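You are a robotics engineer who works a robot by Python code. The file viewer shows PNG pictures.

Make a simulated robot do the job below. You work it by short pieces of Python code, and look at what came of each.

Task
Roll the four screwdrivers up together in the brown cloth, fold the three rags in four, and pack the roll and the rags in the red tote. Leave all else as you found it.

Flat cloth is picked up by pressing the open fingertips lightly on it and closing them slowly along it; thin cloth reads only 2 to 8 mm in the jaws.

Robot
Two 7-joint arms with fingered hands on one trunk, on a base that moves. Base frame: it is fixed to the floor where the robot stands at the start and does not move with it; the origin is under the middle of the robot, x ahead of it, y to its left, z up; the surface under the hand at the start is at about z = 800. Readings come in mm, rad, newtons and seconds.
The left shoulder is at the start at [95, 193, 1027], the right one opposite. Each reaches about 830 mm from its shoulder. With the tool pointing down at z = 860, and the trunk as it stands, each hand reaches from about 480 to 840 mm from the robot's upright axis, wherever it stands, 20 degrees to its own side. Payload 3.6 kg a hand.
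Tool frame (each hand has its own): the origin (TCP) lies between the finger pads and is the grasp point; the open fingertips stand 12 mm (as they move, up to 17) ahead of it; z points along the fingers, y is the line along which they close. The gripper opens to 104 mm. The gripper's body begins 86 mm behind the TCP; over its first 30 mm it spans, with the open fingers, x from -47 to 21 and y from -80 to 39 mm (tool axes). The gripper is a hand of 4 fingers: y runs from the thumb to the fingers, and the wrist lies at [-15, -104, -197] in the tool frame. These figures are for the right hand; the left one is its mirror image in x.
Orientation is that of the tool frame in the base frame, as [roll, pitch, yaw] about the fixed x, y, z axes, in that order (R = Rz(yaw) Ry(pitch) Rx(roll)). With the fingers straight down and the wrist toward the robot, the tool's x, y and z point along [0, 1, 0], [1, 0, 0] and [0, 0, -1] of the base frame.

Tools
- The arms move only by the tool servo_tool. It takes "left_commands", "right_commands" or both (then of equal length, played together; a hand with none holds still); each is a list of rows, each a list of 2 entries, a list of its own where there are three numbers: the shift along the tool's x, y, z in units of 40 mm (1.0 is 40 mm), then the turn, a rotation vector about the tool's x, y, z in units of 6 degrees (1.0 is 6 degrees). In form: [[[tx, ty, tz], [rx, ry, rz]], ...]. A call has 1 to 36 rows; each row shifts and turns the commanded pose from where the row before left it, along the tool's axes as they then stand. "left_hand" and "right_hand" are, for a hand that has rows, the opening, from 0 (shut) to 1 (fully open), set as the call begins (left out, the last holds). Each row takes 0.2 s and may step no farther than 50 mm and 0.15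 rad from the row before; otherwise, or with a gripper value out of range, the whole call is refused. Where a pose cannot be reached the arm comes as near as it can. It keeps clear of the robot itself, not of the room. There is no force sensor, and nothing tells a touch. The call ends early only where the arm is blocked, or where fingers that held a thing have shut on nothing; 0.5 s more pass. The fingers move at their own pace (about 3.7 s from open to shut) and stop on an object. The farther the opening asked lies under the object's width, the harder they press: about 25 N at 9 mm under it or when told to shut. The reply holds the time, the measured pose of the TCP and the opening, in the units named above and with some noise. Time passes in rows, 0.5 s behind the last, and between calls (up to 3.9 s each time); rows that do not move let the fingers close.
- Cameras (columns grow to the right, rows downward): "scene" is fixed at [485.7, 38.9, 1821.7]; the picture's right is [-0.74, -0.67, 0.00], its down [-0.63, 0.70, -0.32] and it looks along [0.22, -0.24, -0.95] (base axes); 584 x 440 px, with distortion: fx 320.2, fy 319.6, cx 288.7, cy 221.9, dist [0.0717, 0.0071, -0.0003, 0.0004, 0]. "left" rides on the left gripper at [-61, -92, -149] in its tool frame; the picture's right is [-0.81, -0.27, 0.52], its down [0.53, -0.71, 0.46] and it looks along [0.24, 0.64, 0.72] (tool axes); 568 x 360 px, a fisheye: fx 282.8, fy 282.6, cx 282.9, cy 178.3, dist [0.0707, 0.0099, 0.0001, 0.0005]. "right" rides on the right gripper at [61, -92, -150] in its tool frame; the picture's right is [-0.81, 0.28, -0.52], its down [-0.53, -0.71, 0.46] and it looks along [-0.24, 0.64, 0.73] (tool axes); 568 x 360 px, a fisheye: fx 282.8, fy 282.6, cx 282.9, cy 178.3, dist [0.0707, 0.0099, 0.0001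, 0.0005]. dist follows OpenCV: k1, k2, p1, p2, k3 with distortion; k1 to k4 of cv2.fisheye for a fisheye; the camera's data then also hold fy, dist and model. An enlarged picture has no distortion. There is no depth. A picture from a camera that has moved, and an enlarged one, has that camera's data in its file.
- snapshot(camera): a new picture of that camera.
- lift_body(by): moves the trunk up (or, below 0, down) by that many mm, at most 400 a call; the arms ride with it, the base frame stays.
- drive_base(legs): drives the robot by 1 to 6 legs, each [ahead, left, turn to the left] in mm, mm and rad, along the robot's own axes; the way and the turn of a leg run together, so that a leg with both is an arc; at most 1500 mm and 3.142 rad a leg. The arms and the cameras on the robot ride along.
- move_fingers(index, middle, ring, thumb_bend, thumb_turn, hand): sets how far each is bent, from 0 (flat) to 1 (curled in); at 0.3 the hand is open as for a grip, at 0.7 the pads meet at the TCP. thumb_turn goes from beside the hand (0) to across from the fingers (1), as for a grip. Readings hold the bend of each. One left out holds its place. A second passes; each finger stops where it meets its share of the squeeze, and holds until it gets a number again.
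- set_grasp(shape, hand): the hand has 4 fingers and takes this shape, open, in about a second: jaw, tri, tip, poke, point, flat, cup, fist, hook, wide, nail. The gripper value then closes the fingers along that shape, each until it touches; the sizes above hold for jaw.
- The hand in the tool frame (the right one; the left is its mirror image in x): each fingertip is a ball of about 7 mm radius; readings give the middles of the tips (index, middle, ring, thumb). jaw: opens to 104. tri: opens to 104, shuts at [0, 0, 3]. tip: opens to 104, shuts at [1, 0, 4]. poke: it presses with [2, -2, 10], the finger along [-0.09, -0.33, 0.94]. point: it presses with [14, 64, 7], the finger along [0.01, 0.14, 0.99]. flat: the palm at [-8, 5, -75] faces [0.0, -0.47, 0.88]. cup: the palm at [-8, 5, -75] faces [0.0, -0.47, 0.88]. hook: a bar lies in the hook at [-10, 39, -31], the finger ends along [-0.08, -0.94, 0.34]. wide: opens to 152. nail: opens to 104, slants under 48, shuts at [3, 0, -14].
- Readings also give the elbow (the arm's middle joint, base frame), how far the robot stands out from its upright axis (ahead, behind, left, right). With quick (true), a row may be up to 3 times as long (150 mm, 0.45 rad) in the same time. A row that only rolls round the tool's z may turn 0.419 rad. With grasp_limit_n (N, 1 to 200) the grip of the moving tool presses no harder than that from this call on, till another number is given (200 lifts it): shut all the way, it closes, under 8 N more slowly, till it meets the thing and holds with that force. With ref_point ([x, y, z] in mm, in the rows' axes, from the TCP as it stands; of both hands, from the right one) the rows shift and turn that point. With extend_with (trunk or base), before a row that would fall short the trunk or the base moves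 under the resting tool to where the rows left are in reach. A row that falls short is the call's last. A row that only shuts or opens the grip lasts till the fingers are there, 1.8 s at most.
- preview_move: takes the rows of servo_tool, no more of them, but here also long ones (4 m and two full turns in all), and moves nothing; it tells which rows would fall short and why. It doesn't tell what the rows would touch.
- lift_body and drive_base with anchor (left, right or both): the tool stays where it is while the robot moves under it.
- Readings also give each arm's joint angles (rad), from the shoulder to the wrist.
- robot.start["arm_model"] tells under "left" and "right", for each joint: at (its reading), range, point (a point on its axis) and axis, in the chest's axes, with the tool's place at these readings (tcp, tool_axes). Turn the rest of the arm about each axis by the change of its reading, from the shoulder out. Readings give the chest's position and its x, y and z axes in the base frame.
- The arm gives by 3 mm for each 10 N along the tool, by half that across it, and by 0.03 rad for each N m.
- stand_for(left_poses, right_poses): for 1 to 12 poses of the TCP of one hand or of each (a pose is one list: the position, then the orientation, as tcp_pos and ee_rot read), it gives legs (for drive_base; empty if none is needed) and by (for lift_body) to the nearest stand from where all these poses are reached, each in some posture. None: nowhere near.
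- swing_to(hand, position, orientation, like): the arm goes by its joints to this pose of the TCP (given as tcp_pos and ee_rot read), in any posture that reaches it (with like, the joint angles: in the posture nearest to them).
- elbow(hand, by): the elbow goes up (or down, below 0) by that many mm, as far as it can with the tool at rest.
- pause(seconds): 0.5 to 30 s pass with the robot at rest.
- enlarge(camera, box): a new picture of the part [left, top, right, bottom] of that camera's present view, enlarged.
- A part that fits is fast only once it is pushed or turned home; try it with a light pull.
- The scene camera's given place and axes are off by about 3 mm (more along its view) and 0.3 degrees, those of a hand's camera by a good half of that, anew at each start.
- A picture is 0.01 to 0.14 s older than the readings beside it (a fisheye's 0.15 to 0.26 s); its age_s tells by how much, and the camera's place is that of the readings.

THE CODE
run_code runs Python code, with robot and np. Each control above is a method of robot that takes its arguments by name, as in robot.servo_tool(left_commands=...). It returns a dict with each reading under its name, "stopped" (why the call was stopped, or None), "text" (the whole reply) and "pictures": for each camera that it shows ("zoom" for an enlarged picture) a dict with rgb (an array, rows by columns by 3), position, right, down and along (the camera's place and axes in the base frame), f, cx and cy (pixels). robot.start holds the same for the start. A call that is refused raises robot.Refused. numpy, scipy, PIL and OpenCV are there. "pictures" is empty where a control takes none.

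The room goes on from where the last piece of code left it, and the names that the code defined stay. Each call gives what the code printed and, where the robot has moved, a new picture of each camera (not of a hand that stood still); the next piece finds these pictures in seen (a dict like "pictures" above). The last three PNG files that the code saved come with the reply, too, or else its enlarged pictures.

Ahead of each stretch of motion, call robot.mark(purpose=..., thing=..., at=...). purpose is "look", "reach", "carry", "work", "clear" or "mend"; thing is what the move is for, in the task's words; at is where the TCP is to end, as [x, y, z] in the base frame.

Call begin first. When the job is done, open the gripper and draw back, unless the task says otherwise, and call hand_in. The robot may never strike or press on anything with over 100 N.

Request:
begin()

```text
The code runs in /workdir/runs/start0.
time: 0.0
left_tcp_pos: [551.5, 139.4, 1000.1]
left_ee_rot: [-3.14, 0.0, 1.571]
left_finger_gap: 103.8
left_shape: jaw
left_bend: [0.3, 0.3, 0.3, 0.3, 0.97]
left_fingertips: [[-6.0, 57.6, 3.0], [10.7, 58.6, 4.6], [27.7, 59.7, -0.5], [-0.5, -59.5, 1.5]]
left_joint angles: [2.354, 0.768, -1.183, 1.916, 1.248, -1.71, 1.056]
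left_elbow: [334.0, 390.0, 1073.0]
right_tcp_pos: [435.0, -242.5, 956.4]
right_ee_rot: [3.138, 0.002, 1.571]
right_finger_gap: 103.8
right_shape: jaw
right_bend: [0.3, 0.3, 0.3, 0.3, 0.97]
right_fingertips: [[6.5, 57.1, 3.4], [-11.3, 58.7, 3.6], [-28.1, 59.2, 0.2], [0.0, -58.6, 1.7]]
right_joint angles: [1.758, 1.168, -0.501, 2.393, 1.325, -1.833, 0.979]
right_elbow: [228.0, -474.0, 991.0]
trunk travel left (down, up): [-255.0, 282.0]
robot x, y, heading: [-1.0, -0.3, 0.001]
stands out: [630.0, 290.0, 460.0, 550.0]
chest position: [79.0, 0.0, 1038.9]
chest axes: [[0.8036, 0.0, -0.5951], [0.0, 1.0, 0.0], [0.5951, 0.0, 0.8036]]
at 0 s; pictures: scene, right, left
```

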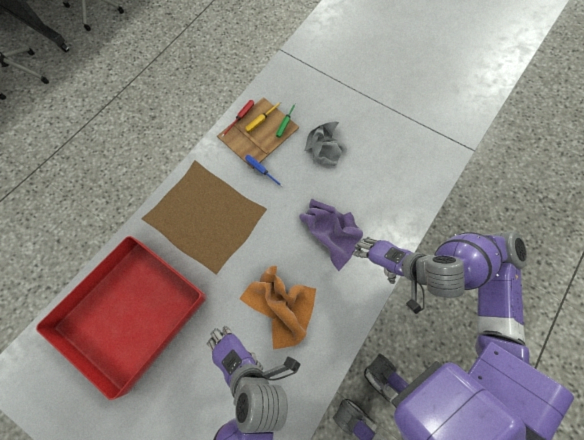

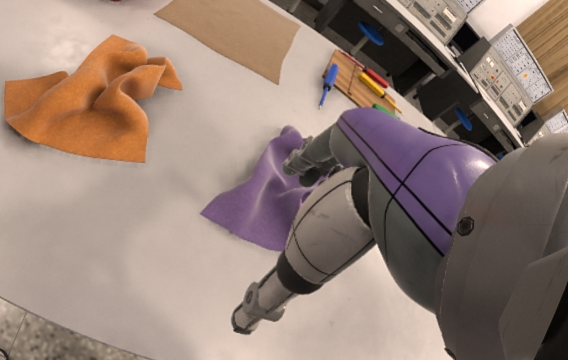

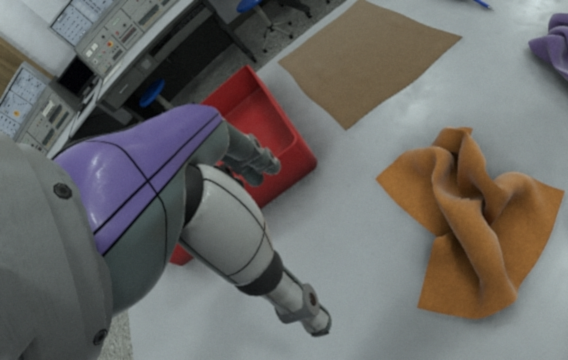

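```python
import numpy as np, cv2
from PIL import Image
print(robot.start.keys())
for k,v in robot.start['pictures'].items():
    print(k, {a:(b if a!='rgb' else b.shape) for a,b in v.items()})
print(robot.start['arm_model'])
r=robot.enlarge(camera='scene', box=[200,80,360,200])
print(r['text'])
z=r['pictures']['zoom']; print({a:(b if a!='rgb' else b.shape) for a,b in z.items()})
Image.fromarray(z['rgb']).save('z1.png')
r=robot.enlarge(camera='scene', box=[225,180,385,360]); z2=r['pictures']['zoom']
Image.fromarray(z2['rgb']).save('z2.png')
r=robot.enlarge(camera='scene', box=[20,140,280,410]); z3=r['pictures']['zoom']
Image.fromarray(z3['rgb']).save('z3.png')
```

```text
dict_keys(['stopped', 'text', 'time', 'left_tcp_pos', 'left_ee_rot', 'left_finger_gap', 'left_shape', 'left_bend', 'left_fingertips', 'left_joint angles', 'left_elbow', 'right_tcp_pos', 'right_ee_rot', 'right_finger_gap', 'right_shape', 'right_bend', 'right_fingertips', 'right_joint angles', 'right_elbow', 'trunk travel left (down, up)', 'robot x, y, heading', 'stands out', 'chest position', 'chest axes', 'pictures', 'arm_model'])
scene {'position': array([ 485.7,   38.9, 1821.7]), 'right': array([-0.7428, -0.6695,  0.    ]), 'down': array([-0.6339,  0.7033, -0.3217]), 'along': array([ 0.2154, -0.2389, -0.9468]), 'f': 320.2, 'cx': 288.7, 'cy': 221.9, 'fy': 319.6, 'dist': array([ 0.0717,  0.0071, -0.0003,  0.0004,  0.    ]), 'model': 'radial', 'age_s': 0.04, 'rgb': (440, 584, 3)}
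right {'position': array([ 342.9, -181.4, 1105.9]), 'right': array([ 0.2725, -0.81  ,  0.5194]), 'down': array([-0.7117, -0.533 , -0.4577]), 'along': array([ 0.6476, -0.2448, -0.7216]), 'f': 282.8, 'cx': 282.9, 'cy': 178.3, 'fy': 282.6, 'dist': array([0.0707, 0.0099, 0.0001, 0.0005]), 'model': 'fisheye', 'age_s': 0.253, 'rgb': (360, 568, 3)}
left {'position': array([ 459.2,   79.1, 1149.3]), 'right': array([-0.2757, -0.8098, -0.5178]), 'down': array([-0.7128,  0.5336, -0.455 ]), 'along': array([ 0.6448,  0.2437, -0.7244]), 'f': 282.8, 'cx': 282.9, 'cy': 178.3, 'fy': 282.6, 'dist': array([0.0707, 0.0099, 0.0001, 0.0005]), 'model': 'fisheye', 'age_s': 0.195, 'rgb': (360, 568, 3)}
{'left': {'at': [2.35497, 0.76829, -1.18333, 1.91655, 1.24739, -1.7113, 1.05575], 'range': [[-1.15192, 2.96706], [-0.40143, 2.56563], [-2.56563, 2.56563], [0.03491, 2.51327], [-2.86234, 2.86234], [-2.00713, 2.00713], [-3.00197, 3.00197]], 'point': [[20.0, 124.6, 0.0], [20.0, 192.6, 0.0], [67.6, 257.7, 47.5], [184.3, 390.0, 179.5], [200.6, 323.1, 247.3], [201.6, 154.3, 346.6], [254.3, 154.3, 330.9]], 'axis': [[0.0, -1.0, 0.0], [-0.7063, 0.0, 0.7079], [-0.509, -0.695, -0.5079], [0.8398, -0.2717, -0.47], [-0.0049, 0.8619, -0.5071], [-0.2478, -0.4923, -0.8344], [-0.9586, -0.0003, 0.2849]], 'slides': [False, False, False, False, False, False, False], 'tcp': [402.8, 139.4, 250.0], 'tool_axes': [[-0.0002, 1.0, 0.0004], [0.8044, -0.0001, 0.5941], [0.5941, 0.0004, -0.8044]]}, 'right': {'at': [1.75737, 1.16797, -0.50161, 2.39337, 1.32488, -1.83329, 0.97965], 'range': [[-1.15192, 2.96706], [-0.40143, 2.56563], [-2.56563, 2.56563], [0.03491, 2.51327], [-2.86234, 2.86234], [-2.00713, 2.00713], [-3.00197, 3.00197]], 'point': [[20.0, -124.6, 0.0], [20.0, -192.6, 0.0], [56.1, -278.7, 6.8], [148.1, -474.1, 50.2],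 [152.6, -414.4, 126.1], [133.6, -257.3, 241.4], [186.3, -257.3, 225.9]], 'axis': [[0.0, -1.0, 0.0], [0.1855, 0.0, -0.9826], [0.3852, -0.92, 0.0727], [-0.8818, -0.3437, 0.3228], [-0.0973, 0.8024, 0.5887], [0.2328, -0.5568, 0.7974], [0.9598, -0.0009, -0.2808]], 'slides': [False, False, False, False, False, False, False], 'tcp': [335.2, -242.5, 145.6], 'tool_axes': [[0.0007, 1.0, -0.0009], [0.8019, 0.0, 0.5975], [0.5975, -0.0012, -0.8019]]}}
3.67 times; it has an f, cx and cy of its own
{'position': array([ 485.7,   38.9, 1821.7]), 'right': array([-0.7428, -0.6695,  0.    ]), 'down': array([-0.6339,  0.7033, -0.3217]), 'along': array([ 0.2154, -0.2389, -0.9468]), 'f': 1174.7, 'cx': 323.5, 'cy': 518.4, 'age_s': 0.04, 'rgb': (443, 584, 3)}
at 0 s; pictures: z1.png, z2.png, z3.png
```

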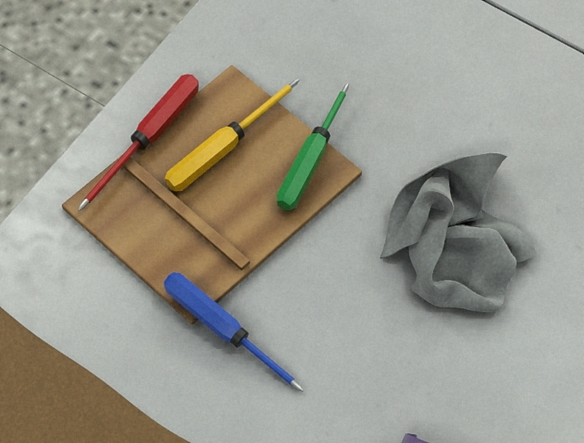

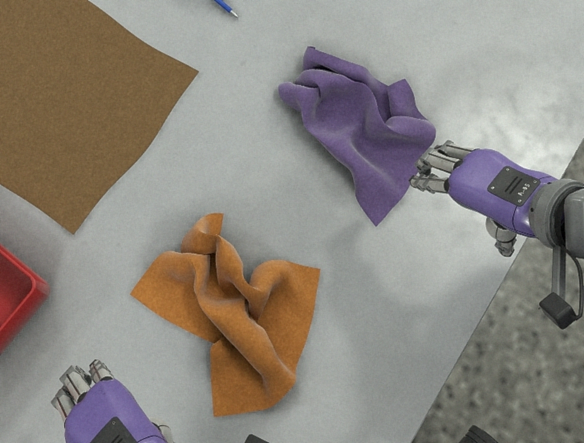

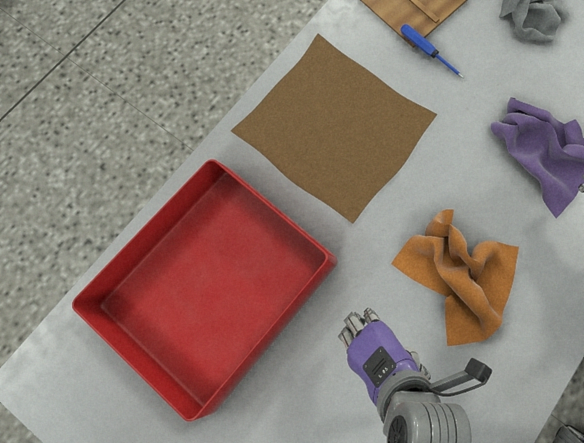

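```python
from scipy.spatial.transform import Rotation as Rot
from scipy.optimize import least_squares
from PIL import ImageDraw
def camR(c): 
    M=np.array([c['right'],c['down'],c['along']],float)
    u,s,vt=np.linalg.svd(M); return u@vt
def proj(c,P):
    P=np.asarray(P,float); sh=P.shape[:-1]
    X=(P.reshape(-1,3)-np.asarray(c['position']))@camR(c).T
    fx=c['f']; fy=c.get('fy',fx); m=c.get('model',None); d=c.get('dist',None)
    if m=='fisheye':
        r=np.hypot(X[:,0],X[:,1]); th=np.arctan2(r,X[:,2])
        td=th*(1+d[0]*th**2+d[1]*th**4+d[2]*th**6+d[3]*th**8)
        s=td/np.maximum(r,1e-9); x=X[:,0]*s; y=X[:,1]*s
    else:
        zz=np.maximum(X[:,2],1e-3)
        x=X[:,0]/zz; y=X[:,1]/zz
        if d is not None and m is not None:
            r2=x*x+y*y; k=1+d[0]*r2+d[1]*r2**2+d[4]*r2**3
            x,y=x*k+2*d[2]*x*y+d[3]*(r2+2*x*x), y*k+d[2]*(r2+2*y*y)+2*d[3]*x*y
    return np.stack([fx*x+c['cx'],fy*y+c['cy']],-1).reshape(*sh,2)
def ray(c,uv):
    fx=c['f']; fy=c.get('fy',fx); m=c.get('model',None); d=c.get('dist',None)
    x=(uv[0]-c['cx'])/fx; y=(uv[1]-c['cy'])/fy
    if m=='fisheye':
        td=np.hypot(x,y); th=td
        for _ in range(30): th=td/(1+d[0]*th**2+d[1]*th**4+d[2]*th**6+d[3]*th**8)
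        v=np.array([x/max(td,1e-9)*np.sin(th),y/max(td,1e-9)*np.sin(th),np.cos(th)])
    else:
        if m is not None and d is not None:
            x,y=cv2.undistortPoints(np.array([[[x,y]]],float),np.eye(3),np.asarray(d,float))[0,0]
        v=np.array([x,y,1.]); v/=np.linalg.norm(v)
    return camR(c).T@v
def unp(c,uv,z):
    v=ray(c,uv); p=np.asarray(c['position'],float); return p+v*(z-p[2])/v[2]
def tri(obs):
    A=np.zeros((3,3)); b=np.zeros(3)
    for c,uv in obs:
        v=ray(c,uv); M=np.eye(3)-np.outer(v,v); A+=M; b+=M@np.asarray(c['position'])
    P=np.linalg.solve(A,b)
    res=[round(float(np.linalg.norm(np.cross(P-np.asarray(c['position']),ray(c,uv)))),1) for c,uv in obs]
    return P.round(1),res
def ortho(c,x0,x1,y0,y1,z=800,s=1.0,grid=50,name=None,pts=None,gain=1.0):
    # picture up = +x, picture left = +y
    xs=np.arange(x1,x0,-1/s); ys=np.arange(y1,y0,-1/s)
    Y,X=np.meshgrid(ys,xs); P=np.stack([X,Y,np.full_like(X,z)],-1)
    uv=proj(c,P).astype(np.float32)
    im=cv2.remap(c['rgb'],uv[...,0],uv[...,1],cv2.INTER_CUBIC)
    if gain!=1: im=np.clip(im.astype(float)*gain,0,255).astype(np.uint8)
    I=Image.fromarray(im); D=ImageDraw.Draw(I,'RGBA')
    if grid:
        for x in range(int(np.ceil(x0/grid))*grid,int(x1)+1,grid):
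            v=(x1-x)*s; D.line([(0,v),(I.width,v)],fill=(0,255,255,55)); D.text((2,v-11),str(x),fill=(255,255,0,255))
        for y in range(int(np.ceil(y0/grid))*grid,int(y1)+1,grid):
            u=(y1-y)*s; D.line([(u,0),(u,I.height)],fill=(0,255,255,55)); D.text((u+2,2),str(y),fill=(255,255,0,255))
    if pts is not None:
        for p in pts:
            u=(y1-p[1])*s; v=(x1-p[0])*s; D.ellipse([u-3,v-3,u+3,v+3],outline=(255,0,0,255))
    if name: I.save(name)
    return I
S0=robot.start['pictures']
sc,cl,cr=S0['scene'],S0['left'],S0['right']
print('brown corner near-right',tri([(z2,(198,71)),(cl,(462,37)),(cr,(299,25))]))
print('brown corner near-left',tri([(z2,(74,235)),(cl,(346,129)),(cr,(154,13))]))
print('brown corner near-right b',tri([(z2,(198,71)),(cl,(462,37)),(cr,(279,84))]))
print('orange corner',tri([(z2,(214,416)),(cl,(417,308)),(cr,(5,119))]))
print('orange corner',tri([(z2,(320,269)),(cl,(563,191)),(cr,(145,162))]))
print('orange corner',tri([(z2,(131,293)),(cl,(376,179)),(cr,(65,70))]))
print('purple corner',tri([(z2,(376,225)),(cr,(200,213))]))
ortho(sc,200,1100,-750,650,800,0.8,100,'o.png')
```

```text
brown corner near-right (array([ 761.7, -166.7,  908.4]), [14.6, 44.7, 33.4])
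brown corner near-left (array([771. ,  62.5, 809.4]), [5.9, 3.6, 5.0])
brown corner near-right b (array([ 805.9, -204.2,  807.4]), [2.8, 3.1, 3.3])
orange corner (array([492.5, 109.9, 726.4]), [4.8, 10.4, 5.8])
orange corner (array([ 511.4, -113.3,  806.3]), [5.8, 3.6, 3.7])
orange corner (array([648. ,  77.6, 773.5]), [20.9, 36.0, 56.0])
purple corner (array([ 489.2, -200.9,  816.9]), [1.6, 1.6])
at 0 s; pictures: o.png
```

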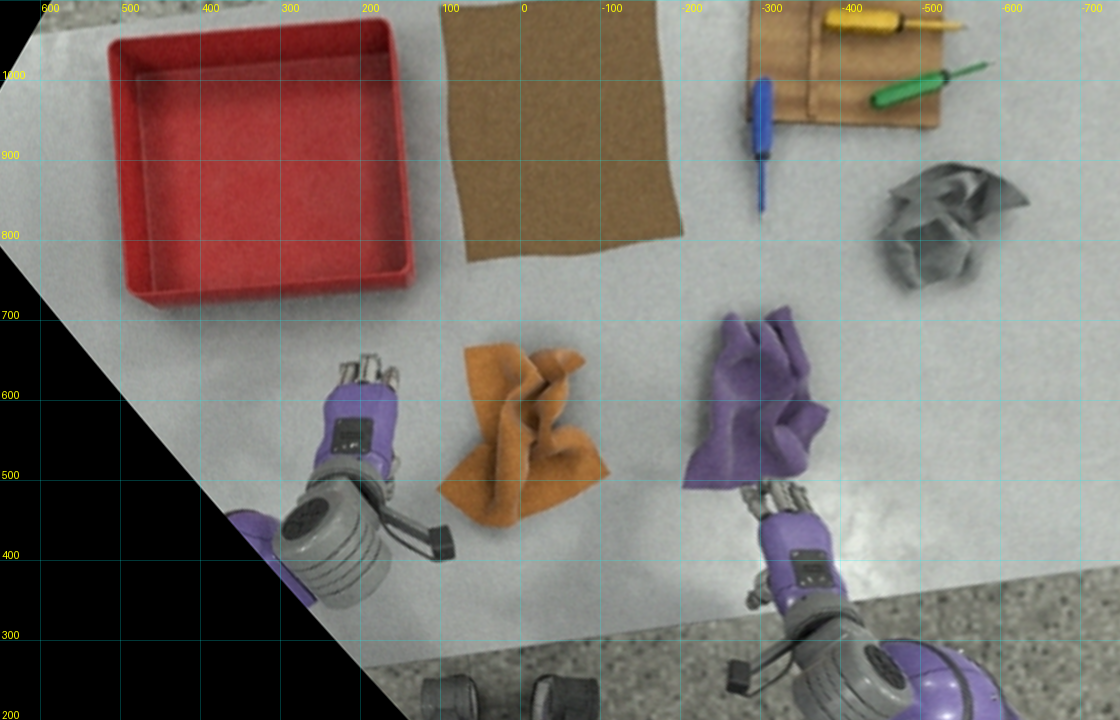

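```python
def zoom_at(cam,x0,x1,y0,y1,z=800,base=None):
    c=base or robot.start['pictures'][cam]
    P=np.array([[x,y,zz] for x in (x0,(x0+x1)/2,x1) for y in (y0,(y0+y1)/2,y1) for zz in (z,)])
    uv=proj(c,P); h,w=c['rgb'].shape[:2]
    b=[int(max(0,uv[:,0].min()-2)),int(max(0,uv[:,1].min()-2)),int(min(w,uv[:,0].max()+3)),int(min(h,uv[:,1].max()+3))]
    return robot.enlarge(camera=cam,box=b)['pictures']['zoom']
def smap(x0,x1,y0,y1,z=800,s=2.0,grid=50,name='m.png',tile=230,pts=None,gain=1.0):
    # mosaic of enlarged scene pictures
    xs=np.arange(x1,x0,-1/s); ys=np.arange(y1,y0,-1/s)
    Y,X=np.meshgrid(ys,xs); out=np.zeros(X.shape+(3,),np.uint8)
    nx=int(np.ceil((x1-x0)/tile)); ny=int(np.ceil((y1-y0)/tile))
    for I_ in np.array_split(np.arange(len(xs)),nx):
        for J_ in np.array_split(np.arange(len(ys)),ny):
            try: c=zoom_at('scene',xs[I_].min(),xs[I_].max(),ys[J_].min(),ys[J_].max(),z)
            except Exception as e: continue
            sl=np.ix_(I_,J_)
            uv=proj(c,np.stack([X[sl],Y[sl],np.full(X[sl].shape,float(z))],-1)).astype(np.float32)
            out[sl]=cv2.remap(c['rgb'],uv[...,0],uv[...,1],cv2.INTER_CUBIC)
    if gain!=1: out=np.clip(out.astype(float)*gain,0,255).astype(np.uint8)
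    global LASTMAP; LASTMAP=dict(rgb=out.copy(),x1=x1,y1=y1,s=s)
    I=Image.fromarray(out); D=ImageDraw.Draw(I,'RGBA')
    if grid:
        for x in range(int(np.ceil(x0/grid))*grid,int(x1)+1,grid):
            v=(x1-x)*s; D.line([(0,v),(I.width,v)],fill=(0,255,255,55)); D.text((2,v-11),str(x),fill=(255,255,0,255))
        for y in range(int(np.ceil(y0/grid))*grid,int(y1)+1,grid):
            u=(y1-y)*s; D.line([(u,0),(u,I.height)],fill=(0,255,255,55)); D.text((u+2,2),str(y),fill=(255,255,0,255))
    if pts is not None:
        for p in pts:
            u=(y1-p[1])*s; v=(x1-p[0])*s; D.ellipse([u-3,v-3,u+3,v+3],outline=(255,0,0,255))
    if name: I.save(name)
    return I
ortho(sc,100,1400,-1000,750,800,0.7,100,'o.png')
smap(400,750,-420,150,803,2.2,50,'m1.png')
smap(700,1250,-700,-150,803,2,50,'m2.png')
```

```text
at 0 s; pictures: o.png, m1.png, m2.png
```

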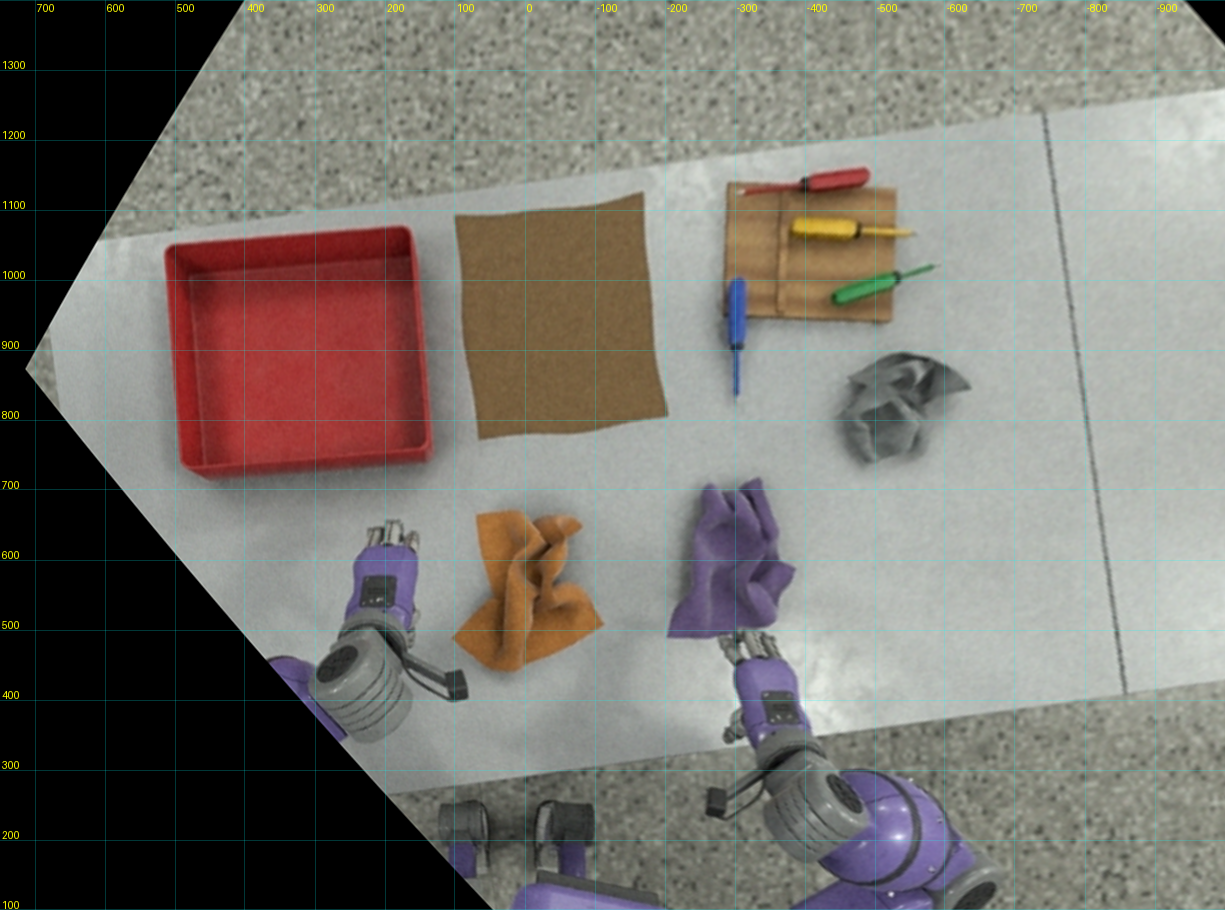

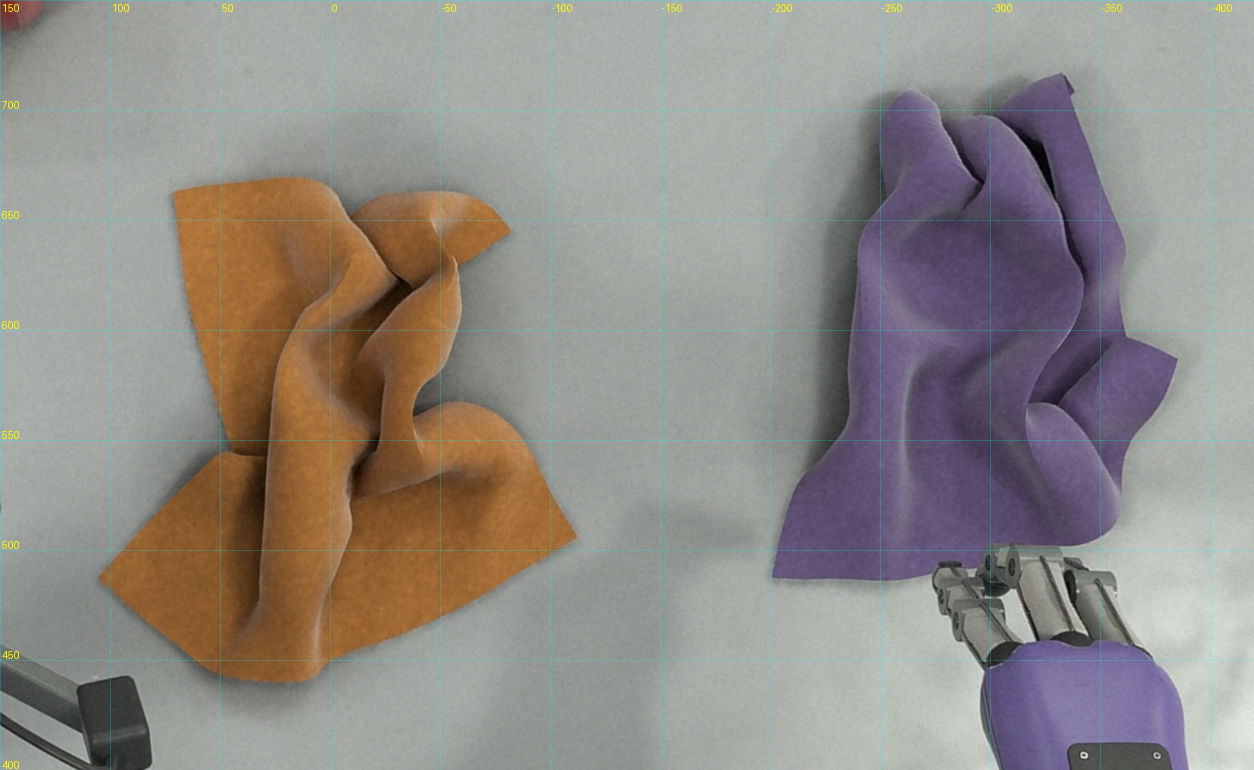

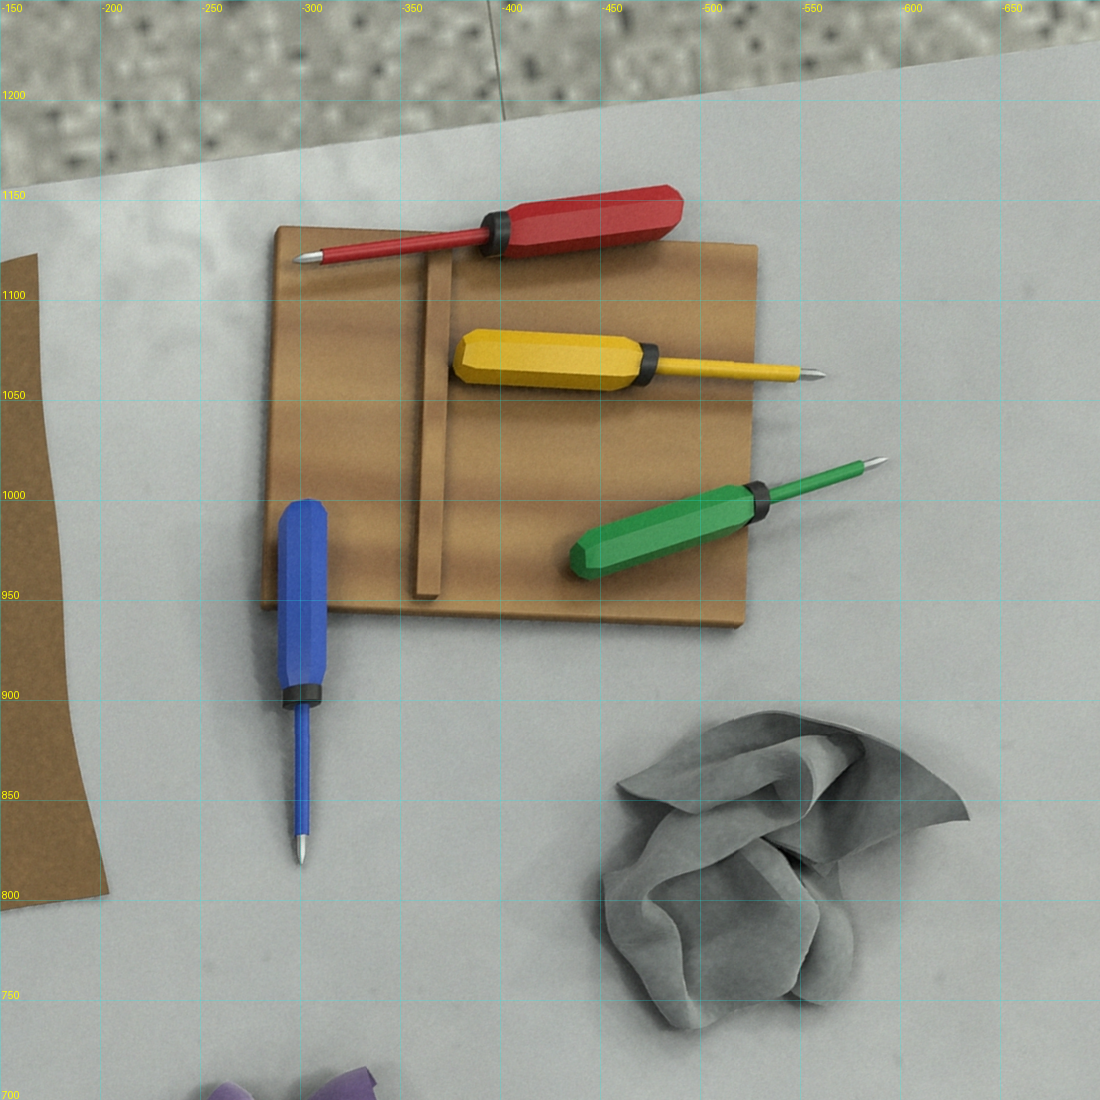

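```python
zr=robot.enlarge(camera='right', box=[305,35,420,125])['pictures']['zoom']; Image.fromarray(zr['rgb']).save('z1.png')
zb=robot.enlarge(camera='scene', box=[310,210,584,440])['pictures']['zoom']; Image.fromarray(zb['rgb']).save('z2.png')
zl=robot.enlarge(camera='left', box=[190,0,480,220])['pictures']['zoom']; Image.fromarray(zl['rgb']).save('z3.png')
for uv in [(375,360),(350,410)]: print(unp(sc,uv,150))
import inspect
print([m for m in dir(robot) if not m.startswith('_')])
```

```text
[  99.69771358 -142.53796919  150.        ]
[ 62.46627001  97.32448323 150.        ]
['Refused', 'start']
at 0 s; pictures: z1.png, z2.png, z3.png
```

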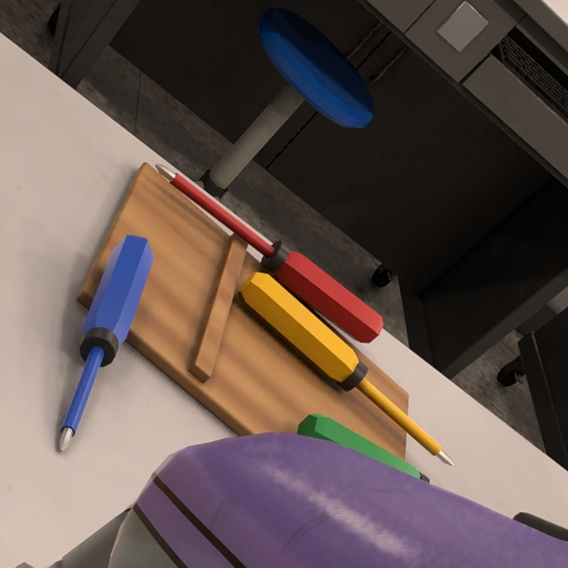

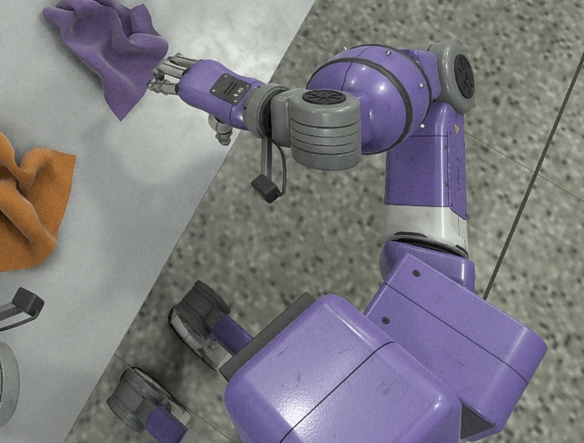

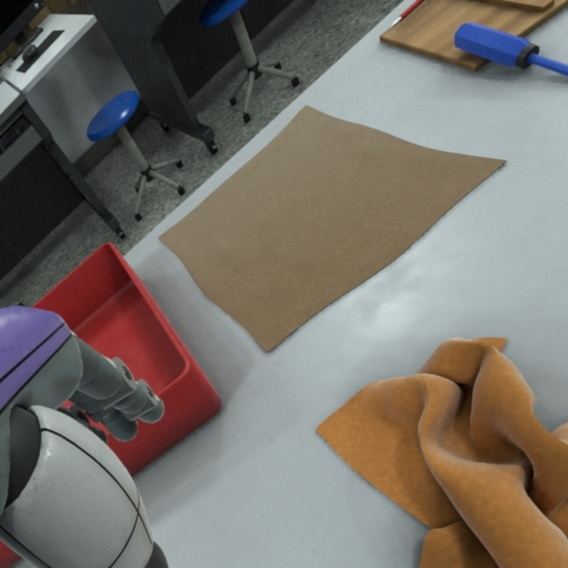

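```python
print('red tip',tri([(z,(80,209)),(zr,(155,165))]))
print('yel tip',tri([(z,(298,80)),(zr,(454,465))]))
print('blue tip',tri([(z,(302,390)),(zr,(62,452))]))
print('red collar',tri([(z,(140,140)),(zr,(275,257))]))
print('yel collar',tri([(z,(236,129)),(zr,(355,376))]))
print('blue collar',tri([(z,(239,337)),(zr,(99,347)),(zl,(527,56))]))
print('board near-left top',tri([(z,(192,320)),(zr,(78,298)),(zl,(476,67))]))
print('board far-left top',tri([(z,(62,206)),(zr,(145,163)),(zl,(380,37))]))
print('board far-right top',tri([(z,(232,66)),(zr,(408,390))]))
print('batten near end',tri([(z,(246,265)),(zr,(198,375))]))
print('cloth near right',tri([(z2,(198,71)),(zl,(506,160))]))
print('cloth near left',tri([(z2,(74,235)),(zl,(267,351))]))
print('cloth far left',tri([(z3,(231,131)),(zl,(159,238))]))
print('cloth far right',tri([(z3,(318,34)),(zl,(307,106))]))
print('orange far left',tri([(z2,(131,293)),(zl,(316,431))]))
print('tote far right rim',tri([(z3,(215,160)),(zl,(110,243))]))
print('tote near right rim',tri([(z3,(334,259)),(zl,(189,365))]))
print(robot.start['text'])
```

```text
red tip (array([1108.2, -293.5,  821.4]), [1.2, 1.2])
yel tip (array([1050.9, -551.2,  823. ]), [1.8, 1.8])
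blue tip (array([ 818.3, -301.7,  805.4]), [2.1, 2.1])
red collar (array([1121.1, -391.2,  821.6]), [1.9, 1.9])
yel collar (array([1057.3, -464.4,  822.9]), [1.3, 1.3])
blue collar (array([ 898.8, -297.6,  816.7]), [2.3, 2.8, 3.5])
board near-left top (array([ 949.1, -283.2,  806.2]), [1.7, 2.4, 3.8])
board far-left top (array([1133.4, -288.7,  809.5]), [2.6, 3.9, 3.1])
board far-right top (array([1119.3, -522.3,  813.8]), [0.7, 0.7])
batten near end (array([ 946.6, -360.3,  813.7]), [1.1, 1.1])
cloth near right (array([ 802.4, -200.5,  812.7]), [1.4, 1.4])
cloth near left (array([763.2,  65.8, 821. ]), [0.3, 0.3])
cloth far left (array([1084.4,   99.9,  809.4]), [1.3, 1.3])
cloth far right (array([1117.9, -166. ,  808.3]), [0.1, 0.1])
orange far left (array([660.3,  69.4, 817. ]), [0.6, 0.6])
tote far right rim (array([1019.9,  152. ,  881.4]), [0.8, 0.8])
tote near right rim (array([722.2, 126. , 902.9]), [0.8, 0.8])
time: 0.0
left_tcp_pos: [551.5, 139.4, 1000.1]
left_ee_rot: [-3.14, 0.0, 1.571]
left_finger_gap: 103.8
left_shape: jaw
left_bend: [0.3, 0.3, 0.3, 0.3, 0.97]
left_fingertips: [[-6.0, 57.6, 3.0], [10.7, 58.6, 4.6], [27.7, 59.7, -0.5], [-0.5, -59.5, 1.5]]
left_joint angles: [2.354, 0.768, -1.183, 1.916, 1.248, -1.71, 1.056]
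left_elbow: [334.0, 390.0, 1073.0]
right_tcp_pos: [435.0, -242.5, 956.4]
right_ee_rot: [3.138, 0.002, 1.571]
right_finger_gap: 103.8
right_shape: jaw
right_bend: [0.3, 0.3, 0.3, 0.3, 0.97]
right_fingertips: [[6.5, 57.1, 3.4], [-11.3, 58.7, 3.6], [-28.1, 59.2, 0.2], [0.0, -58.6, 1.7]]
right_joint angles: [1.758, 1.168, -0.501, 2.393, 1.325, -1.833, 0.979]
right_elbow: [228.0, -474.0, 991.0]
trunk travel left (down, up): [-255.0, 282.0]
robot x, y, heading: [-1.0, -0.3, 0.001]
stands out: [630.0, 290.0, 460.0, 550.0]
chest position: [79.0, 0.0, 1038.9]
chest axes: [[0.8036, 0.0, -0.5951], [0.0, 1.0, 0.0], [0.5951, 0.0, 0.8036]]
at 0 s; pictures: none, as the robot has not moved
```

```python
import time
def Rdown(yaw_deg=0,tilt=0,side=0):
    # fingers down; yaw: heading of tool y (thumb->fingers) from +x; tilt>0: fingertips swing forward (about tool x); side: about tool y
    R0=np.array([[0,1,0],[1,0,0],[0,0,-1]],float).T
    return Rot.from_euler('z',yaw_deg,degrees=True).as_matrix()@R0@Rot.from_euler('x',-tilt,degrees=True).as_matrix()@Rot.from_euler('y',side,degrees=True).as_matrix()
def pose(p,R): return [float(a) for a in p]+[float(a) for a in Rot.from_matrix(R).as_euler('xyz')]
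print(Rdown(0,20))
for nm,p,R in [('red',[1128,-435,822],Rdown(7,0)),('red t20',[1128,-435,822],Rdown(7,20)),('yel',[1058,-420,822],Rdown(0,0)),('green',[975,-480,822],Rdown(18,0)),('blue',[940,-298,820],Rdown(90,0)),('blue-',[940,-298,820],Rdown(-90,0))]:
    r=robot.stand_for(right_poses=[pose(p,R)]); print(nm,r['text'] if isinstance(r,dict) else r)
```

```text
[[ 0.          0.93969262  0.34202014]
 [ 1.          0.          0.        ]
 [ 0.          0.34202014 -0.93969262]]
red legs: None
by: None
red t20 legs: None
by: None
yel legs: None
by: None
green legs: [[225.0, -450.0, 0.0], [0.0, 0.0, 0.524]]
by: 100.0
blue legs: None
by: None
blue- legs: [[150.0, -150.0, 0.0], [0.0, 0.0, 1.047]]
by: 0.0
at 0 s; pictures: scene
```

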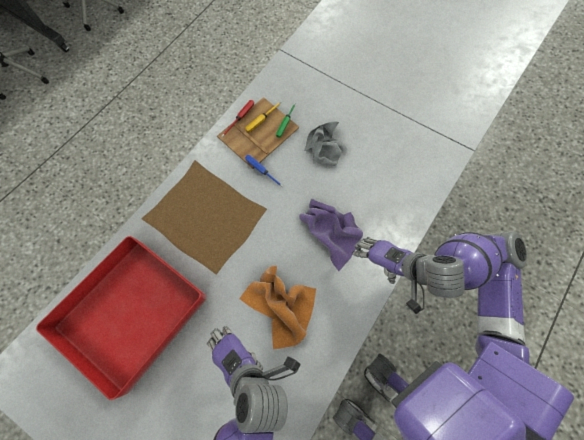

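```python
t0=time.time()
def sf(**k):
    r=robot.stand_for(**k); return r.get('legs'),r.get('by')
for nm,p,yaw in [('red',[1128,-435,822],7),('yel',[1058,-420,822],0),('green',[975,-480,822],18)]:
    for tilt in (15,30,45,60):
        print(nm,tilt,sf(right_poses=[pose(p,Rdown(yaw,tilt))]),sf(left_poses=[pose(p,Rdown(yaw,tilt))]),round(time.time()-t0))
for uv in [(40,78),(66,49),(10,65),(120,10),(85,0),(0,95)]: print(uv,unp(sc,uv,20).round())
```

```text
red 15 (None, None) (None, None) 0
red 30 ([[150.0, -450.0, 0.0], [0.0, 0.0, 1.047]], -100.0) ([[150.0, -375.0, 0.0], [0.0, 0.0, -1.047]], -100.0) 1
red 45 ([[150.0, -300.0, 0.0], [0.0, 0.0, 0.524]], -100.0) ([[150.0, -450.0, 0.0], [0.0, 0.0, -1.047]], -200.0) 1
red 60 ([[150.0, -300.0, 0.0], [0.0, 0.0, 0.524]], -100.0) ([[150.0, -450.0, 0.0], [0.0, 0.0, -1.047]], -200.0) 2
yel 15 ([[150.0, -300.0, 0.0], [0.0, 0.0, 0.524]], -100.0) ([[150.0, -375.0, 0.0], [0.0, 0.0, -1.047]], -100.0) 2
yel 30 ([[150.0, -300.0, 0.0], [0.0, 0.0, 0.524]], -100.0) ([[150.0, -375.0, 0.0], [0.0, 0.0, -1.047]], -100.0) 3
yel 45 ([[150.0, -300.0, 0.0], [0.0, 0.0, 0.524]], -100.0) ([[150.0, -300.0, 0.0], [0.0, 0.0, -1.047]], -100.0) 3
yel 60 ([[150.0, -300.0, 0.0], [0.0, 0.0, 0.524]], -100.0) ([[150.0, -300.0, 0.0], [0.0, 0.0, -1.047]], -100.0) 4
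green 15 ([[225.0, -450.0, 0.0], [0.0, 0.0, 0.262]], 0.0) ([[150.0, -525.0, 0.0], [0.0, 0.0, -0.524]], -100.0) 4
green 30 ([[150.0, -375.0, 0.0], [0.0, 0.0, 0.262]], -100.0) ([[150.0, -450.0, 0.0], [0.0, 0.0, -0.524]], -100.0) 4
green 45 ([[150.0, -300.0, 0.0], [0.0, 0.0, 0.262]], -100.0) ([[150.0, -525.0, 0.0], [0.0, 0.0, -0.262]], -100.0) 5
green 60 ([[150.0, -300.0, 0.0], [0.0, 0.0, 0.262]], -100.0) ([[150.0, -525.0, 0.0], [0.0, 0.0, -0.262]], -100.0) 5
(40, 78) [2784.  -63.   20.]
(66, 49) [2863. -325.   20.]
(10, 65) [2.994e+03 2.000e+00 2.000e+01]
(120, 10) [2881. -801.   20.]
(85, 0) [3118. -689.   20.]
(0, 95) [2838.  182.   20.]
at 0 s; pictures: scene
```

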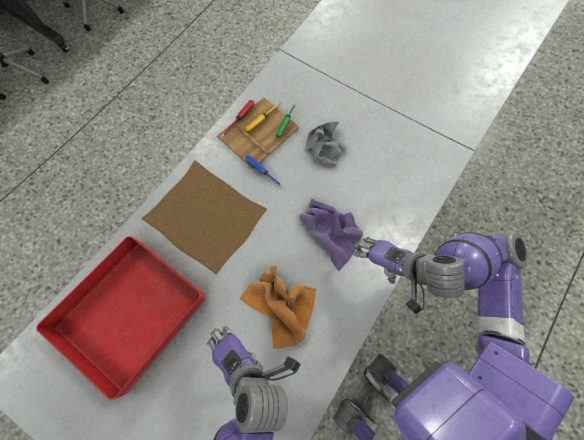

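```python
AM=robot.start['arm_model']
def fk_chest(side,q):
    m=AM[side]; T=np.eye(4); pts=[]
    for i in range(7):
        a=np.array(m['axis'][i]); a/=np.linalg.norm(a); p=np.array(m['point'][i])
        pts.append((T@np.r_[p,1])[:3])
        R=Rot.from_rotvec(a*(q[i]-m['at'][i])).as_matrix(); Ti=np.eye(4); Ti[:3,:3]=R; Ti[:3,3]=p-R@p; T=T@Ti
    R0=np.array(m['tool_axes']).T; u,s,vt=np.linalg.svd(R0); R0=u@vt
    return (T@np.r_[m['tcp'],1])[:3],T[:3,:3]@R0,np.array(pts)
def chest_of(r): 
    R=np.array(r['chest axes']).T; u,s,vt=np.linalg.svd(R); return np.array(r['chest position'],float),u@vt
def chest_at(x,y,h,cx=79+1,cz=1038.9,pitch=36.52):
    Rz=Rot.from_euler('z',h,degrees=True).as_matrix()
    return np.array([x,y,0])+Rz@np.array([cx,0,cz]),Rz@Rot.from_euler('y',pitch,degrees=True).as_matrix()
def fk(side,q,ch):
    p,R,pts=fk_chest(side,q); return ch[0]+ch[1]@p,ch[1]@R,ch[0]+pts@ch[1].T
def ik(side,p,R,ch,q0=None,w=3.0):
    m=AM[side]; rg=np.array(m['range']); q0=np.array(m['at'] if q0 is None else q0,float)
    lo,hi=rg[:,0]+0.03,rg[:,1]-0.03
    def f(q):
        P,RR,_=fk(side,q,ch); return np.r_[P-p,200*Rot.from_matrix(RR@R.T).as_rotvec(),w*(q-q0)]
    s=least_squares(f,np.clip(q0,lo+1e-3,hi-1e-3),bounds=(lo,hi),max_nfev=60)
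    return s.x,float(np.linalg.norm(s.fun[:6]))
ch0=chest_of(robot.start)
for s_ in('left','right'):
    P,R,pts=fk(s_,robot.start[s_+'_joint angles'],ch0); print(P,pts.round())
q=np.array(AM['right']['at'])
for e in (0.035,0.2,0.4,0.6,0.8,1.0,1.5,2.4):
    q[3]=e; _,_,pts=fk_chest('right',q); print(e,np.linalg.norm(pts[5]-pts[1]))
zb=robot.enlarge(camera='scene', box=[320,335,440,440])['pictures']['zoom']; Image.fromarray(zb['rgb']).save('z1.png')
zb=robot.enlarge(camera='scene', box=[380,320,584,440])['pictures']['zoom']; Image.fromarray(zb['rgb']).save('z2.png')
# probe which stands are allowed: both hands square to the table
n=np.array([np.cos(np.radians(7.8)),np.sin(np.radians(7.8)),0]); tl=np.array([-n[1],n[0],0])
for d in range(800,1120,30):
    pc=n*d+tl*(-150)+[0,0,830]
    a=sf(left_poses=[pose(pc+tl*100,Rdown(7.8,10))],right_poses=[pose(pc-tl*100,Rdown(7.8,10))])
    print(d,a, None if not a[0] else round(290-np.dot(n[:2],a[0][0][:2])))
```

```text
[551.56914913 139.01638572 999.81687412] [[  95.  125. 1027.]
 [  95.  193. 1027.]
 [ 162.  258. 1037.]
 [ 334.  390. 1073.]
 [ 388.  323. 1118.]
 [ 448.  154. 1197.]
 [ 481.  154. 1153.]]
[ 435.17008561 -242.54056637  956.84040758] [[  95. -125. 1027.]
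 [  95. -193. 1027.]
 [ 128. -279. 1011.]
 [ 228. -474.  991.]
 [ 277. -414. 1050.]
 [ 330. -257. 1154.]
 [ 363. -257. 1110.]]
0.035 600.8424753896787
0.2 602.7520007941777
0.4 599.5791299018844
0.6 590.4251025141244
0.8 575.381841215519
1.0 554.6004723180142
1.5 479.0508835146232
2.4 272.7533303018836
800 ([[150.0, 0.0, 0.0]], 0.0) 141
830 ([[150.0, 0.0, 0.0]], 0.0) 141
860 ([[150.0, 0.0, 0.0]], -100.0) 141
890 ([[150.0, -75.0, 0.0]], -100.0) 152
920 ([[150.0, -75.0, 0.0]], -100.0) 152
950 (None, None) None
980 (None, None) None
1010 (None, None) None
1040 (None, None) None
1070 (None, None) None
1100 (None, None) None
at 0 s; pictures: scene, z1.png, z2.png
```

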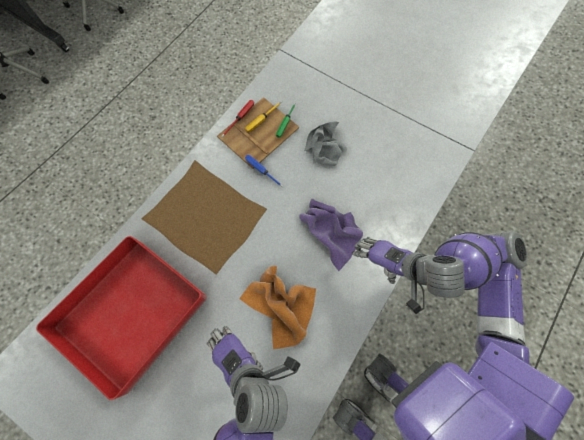

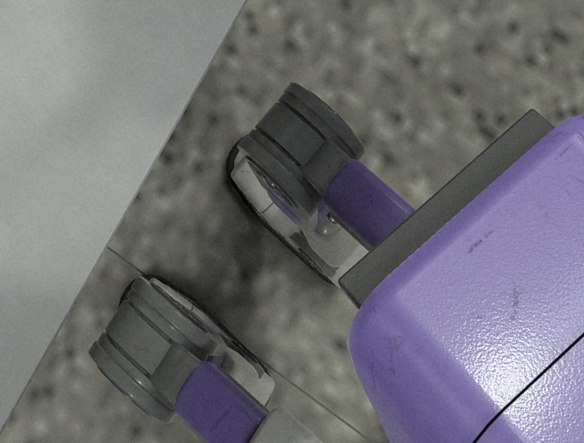

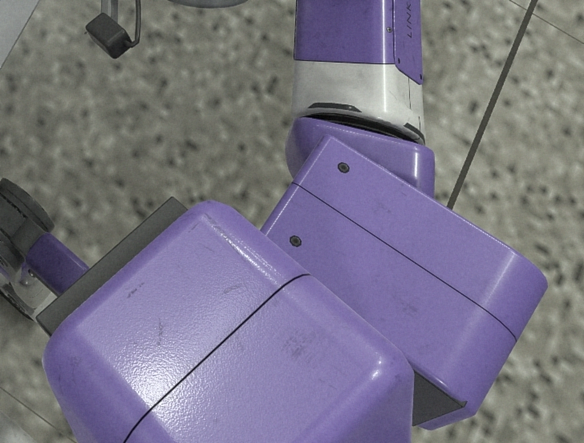

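```python
ST=dict(robot.start)
def upd(r):
    for k,v in r.items():
        if k not in('pictures','text','stopped'): ST[k]=v
    return r
def cur(side):
    return np.array(ST[side+'_tcp_pos'],float),Rot.from_euler('xyz',ST[side+'_ee_rot']).as_matrix()
def rows_from(p0,R0,poses):
    rows=[]
    for p,R in poses:
        rows.append([list(map(float,R0.T@(np.asarray(p)-p0)/40)),list(map(float,Rot.from_matrix(R0.T@R).as_rotvec()/np.radians(6)))]); p0,R0=np.asarray(p,float),R
    return rows
p0,R0=cur('right')
for x in (760,790,820,850,880,910,940):
    r=robot.preview_move(right_commands=rows_from(p0,R0,[([x,-180,822],Rdown(0,0))])); print(x,r['text'])
for x in range(760,960,15):
    print(x,sf(right_poses=[pose([x,-180,822],Rdown(0,0))],left_poses=[pose([x,180,822],Rdown(0,0))]))
```

```text
760 every row is in reach
right fingertips at the last pose, as now bent (base frame): [[818.0, -174.0, 819.0], [819.0, -191.0, 818.0], [819.0, -208.0, 822.0], [701.0, -180.0, 820.0]]
790 every row is in reach
right fingertips at the last pose, as now bent (base frame): [[848.0, -174.0, 819.0], [849.0, -191.0, 818.0], [849.0, -208.0, 822.0], [731.0, -180.0, 820.0]]
820 right hand would fall short: row 1 (row 1: the arm is stretched; short by 19.0 mm and 0.0 rad; the last pose is in reach with the trunk moved by -100.0 mm; with extend_with the robot looks for a place from which the rows are in reach)
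right fingertips at the last pose, as now bent (base frame): [[878.0, -174.0, 819.0], [879.0, -191.0, 818.0], [879.0, -208.0, 822.0], [761.0, -180.0, 820.0]]
850 right hand would fall short: row 1 (row 1: the arm is stretched; short by 50.0 mm and 0.0 rad; no clear posture reaches the last pose from here; it does with the base 100.0 mm ahead and 0.0 to the left; with extend_with the robot looks for a place from which the rows are in reach)
right fingertips at the last pose, as now bent (base frame): [[908.0, -174.0, 819.0], [909.0, -191.0, 818.0], [909.0, -208.0, 822.0], [791.0, -180.0, 820.0]]
880 right hand would fall short: row 1 (row 1: the arm is stretched; short by 82.0 mm and 0.0 rad; no clear posture reaches the last pose from here; it does with the base 100.0 mm ahead and 0.0 to the left and the trunk moved by -150.0; with extend_with the robot looks for a place from which the rows are in reach)
right fingertips at the last pose, as now bent (base frame): [[938.0, -174.0, 819.0], [939.0, -191.0, 818.0], [939.0, -208.0, 822.0], [821.0, -180.0, 820.0]]
910 right hand would fall short: row 1 (row 1: the arm is stretched; short by 114.0 mm and 0.0 rad; no clear posture reaches the last pose from here; it does with the base 200.0 mm ahead and 0.0 to the left; with extend_with the robot looks for a place from which the rows are in reach)
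right fingertips at the last pose, as now bent (base frame): [[968.0, -174.0, 819.0], [969.0, -191.0, 818.0], [969.0, -208.0, 822.0], [851.0, -180.0, 820.0]]
940 right hand would fall short: row 1 (row 1: the arm is stretched; short by 144.0 mm and 0.0 rad; no clear posture reaches the last pose from here; it does with the base 200.0 mm ahead and 0.0 to the left; with extend_with the robot looks for a place from which the rows are in reach)
right fingertips at the last pose, as now bent (base frame): [[998.0, -174.0, 819.0], [999.0, -191.0, 818.0], [999.0, -208.0, 822.0], [881.0, -180.0, 820.0]]
760 ([[75.0, 0.0, 0.0]], -100.0)
775 ([[75.0, 0.0, 0.0]], -100.0)
790 ([[150.0, 0.0, 0.0]], 0.0)
805 ([[150.0, 0.0, 0.0]], 0.0)
820 ([[150.0, 0.0, 0.0]], 0.0)
835 ([[150.0, 0.0, 0.0]], -100.0)
850 ([[150.0, 0.0, 0.0]], -100.0)
865 ([[150.0, 0.0, 0.0]], -100.0)
880 ([[150.0, 0.0, 0.0]], -100.0)
895 ([[150.0, 0.0, 0.0]], -100.0)
910 ([[150.0, 0.0, 0.0]], -100.0)
925 ([[150.0, 0.0, 0.0]], -100.0)
940 ([[150.0, 0.0, 0.0]], -100.0)
955 (None, None)
at 0 s; pictures: scene
```

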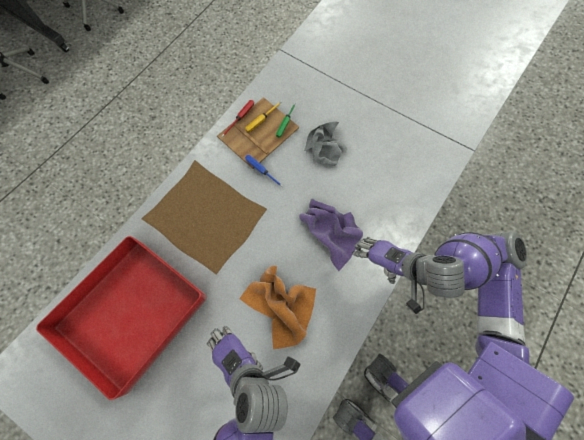

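```python
def U(p): return float(np.dot(n[:2],p[:2]))
def V(p): return float(np.dot(tl[:2],p[:2]))
def W(u,v,z): return n*u+tl*v+np.array([0,0,z])
def test_stand(x,y,h,reach=770):
    Rz=Rot.from_euler('z',h,degrees=True).as_matrix(); o=np.array([x,y,0.])
    L=[];Rr=[]
    for a in (-25,0,25):
        for sgn,lst in((1,L),(-1,Rr)):
            d=np.array([np.cos(np.radians(a*sgn+sgn*10)),np.sin(np.radians(a*sgn+sgn*10)),0])
            p=np.array([95,193*sgn,860])+d*(reach-95)
            lst.append(pose(o+Rz@p,Rdown(h+a*sgn+sgn*10,0)))
    return sf(left_poses=L,right_poses=Rr)
for h in (0,15,30,45):
    for x,y in [(150,-150),(150,-75),(150,0),(225,-450),(225,-375),(225,-300),(225,-225),(225,-150)]:
        print(h,(x,y),round(U([x,y])),test_stand(x,y,h,750))
```

```text
0 (150, -150) 128 ([[150.0, -150.0, 0.0]], -100.0)
0 (150, -75) 138 ([[150.0, -75.0, 0.0]], -100.0)
0 (150, 0) 149 ([[150.0, 0.0, 0.0]], -100.0)
0 (225, -450) 162 ([[225.0, -450.0, 0.0]], 0.0)
0 (225, -375) 172 ([[225.0, -375.0, 0.0]], 100.0)
0 (225, -300) 182 ([[225.0, -300.0, 0.0]], 100.0)
0 (225, -225) 192 (None, None)
0 (225, -150) 203 (None, None)
15 (150, -150) 128 ([[150.0, -150.0, 0.0], [0.0, 0.0, 0.262]], -100.0)
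15 (150, -75) 138 ([[150.0, -75.0, 0.0], [0.0, 0.0, 0.262]], -100.0)
15 (150, 0) 149 ([[150.0, 0.0, 0.0], [0.0, 0.0, 0.262]], -100.0)
15 (225, -450) 162 ([[225.0, -450.0, 0.0], [0.0, 0.0, 0.262]], 0.0)
15 (225, -375) 172 ([[225.0, -375.0, 0.0], [0.0, 0.0, 0.262]], 100.0)
15 (225, -300) 182 ([[225.0, -300.0, 0.0], [0.0, 0.0, 0.262]], 100.0)
15 (225, -225) 192 (None, None)
15 (225, -150) 203 (None, None)
30 (150, -150) 128 ([[150.0, -75.0, 0.0], [0.0, 0.0, 0.524]], 0.0)
30 (150, -75) 138 ([[150.0, 0.0, 0.0], [0.0, 0.0, 0.524]], 0.0)
30 (150, 0) 149 ([[150.0, 0.0, 0.0], [0.0, 0.0, 0.524]], 0.0)
30 (225, -450) 162 ([[225.0, -450.0, 0.0], [0.0, 0.0, 0.524]], 100.0)
30 (225, -375) 172 (None, None)
30 (225, -300) 182 (None, None)
30 (225, -225) 192 (None, None)
30 (225, -150) 203 (None, None)
45 (150, -150) 128 ([[150.0, 0.0, 0.0], [0.0, 0.0, 0.524]], 0.0)
45 (150, -75) 138 (None, None)
45 (150, 0) 149 (None, None)
45 (225, -450) 162 (None, None)
45 (225, -375) 172 (None, None)
45 (225, -300) 182 (None, None)
45 (225, -225) 192 (None, None)
45 (225, -150) 203 (None, None)
at 0 s; pictures: scene
```

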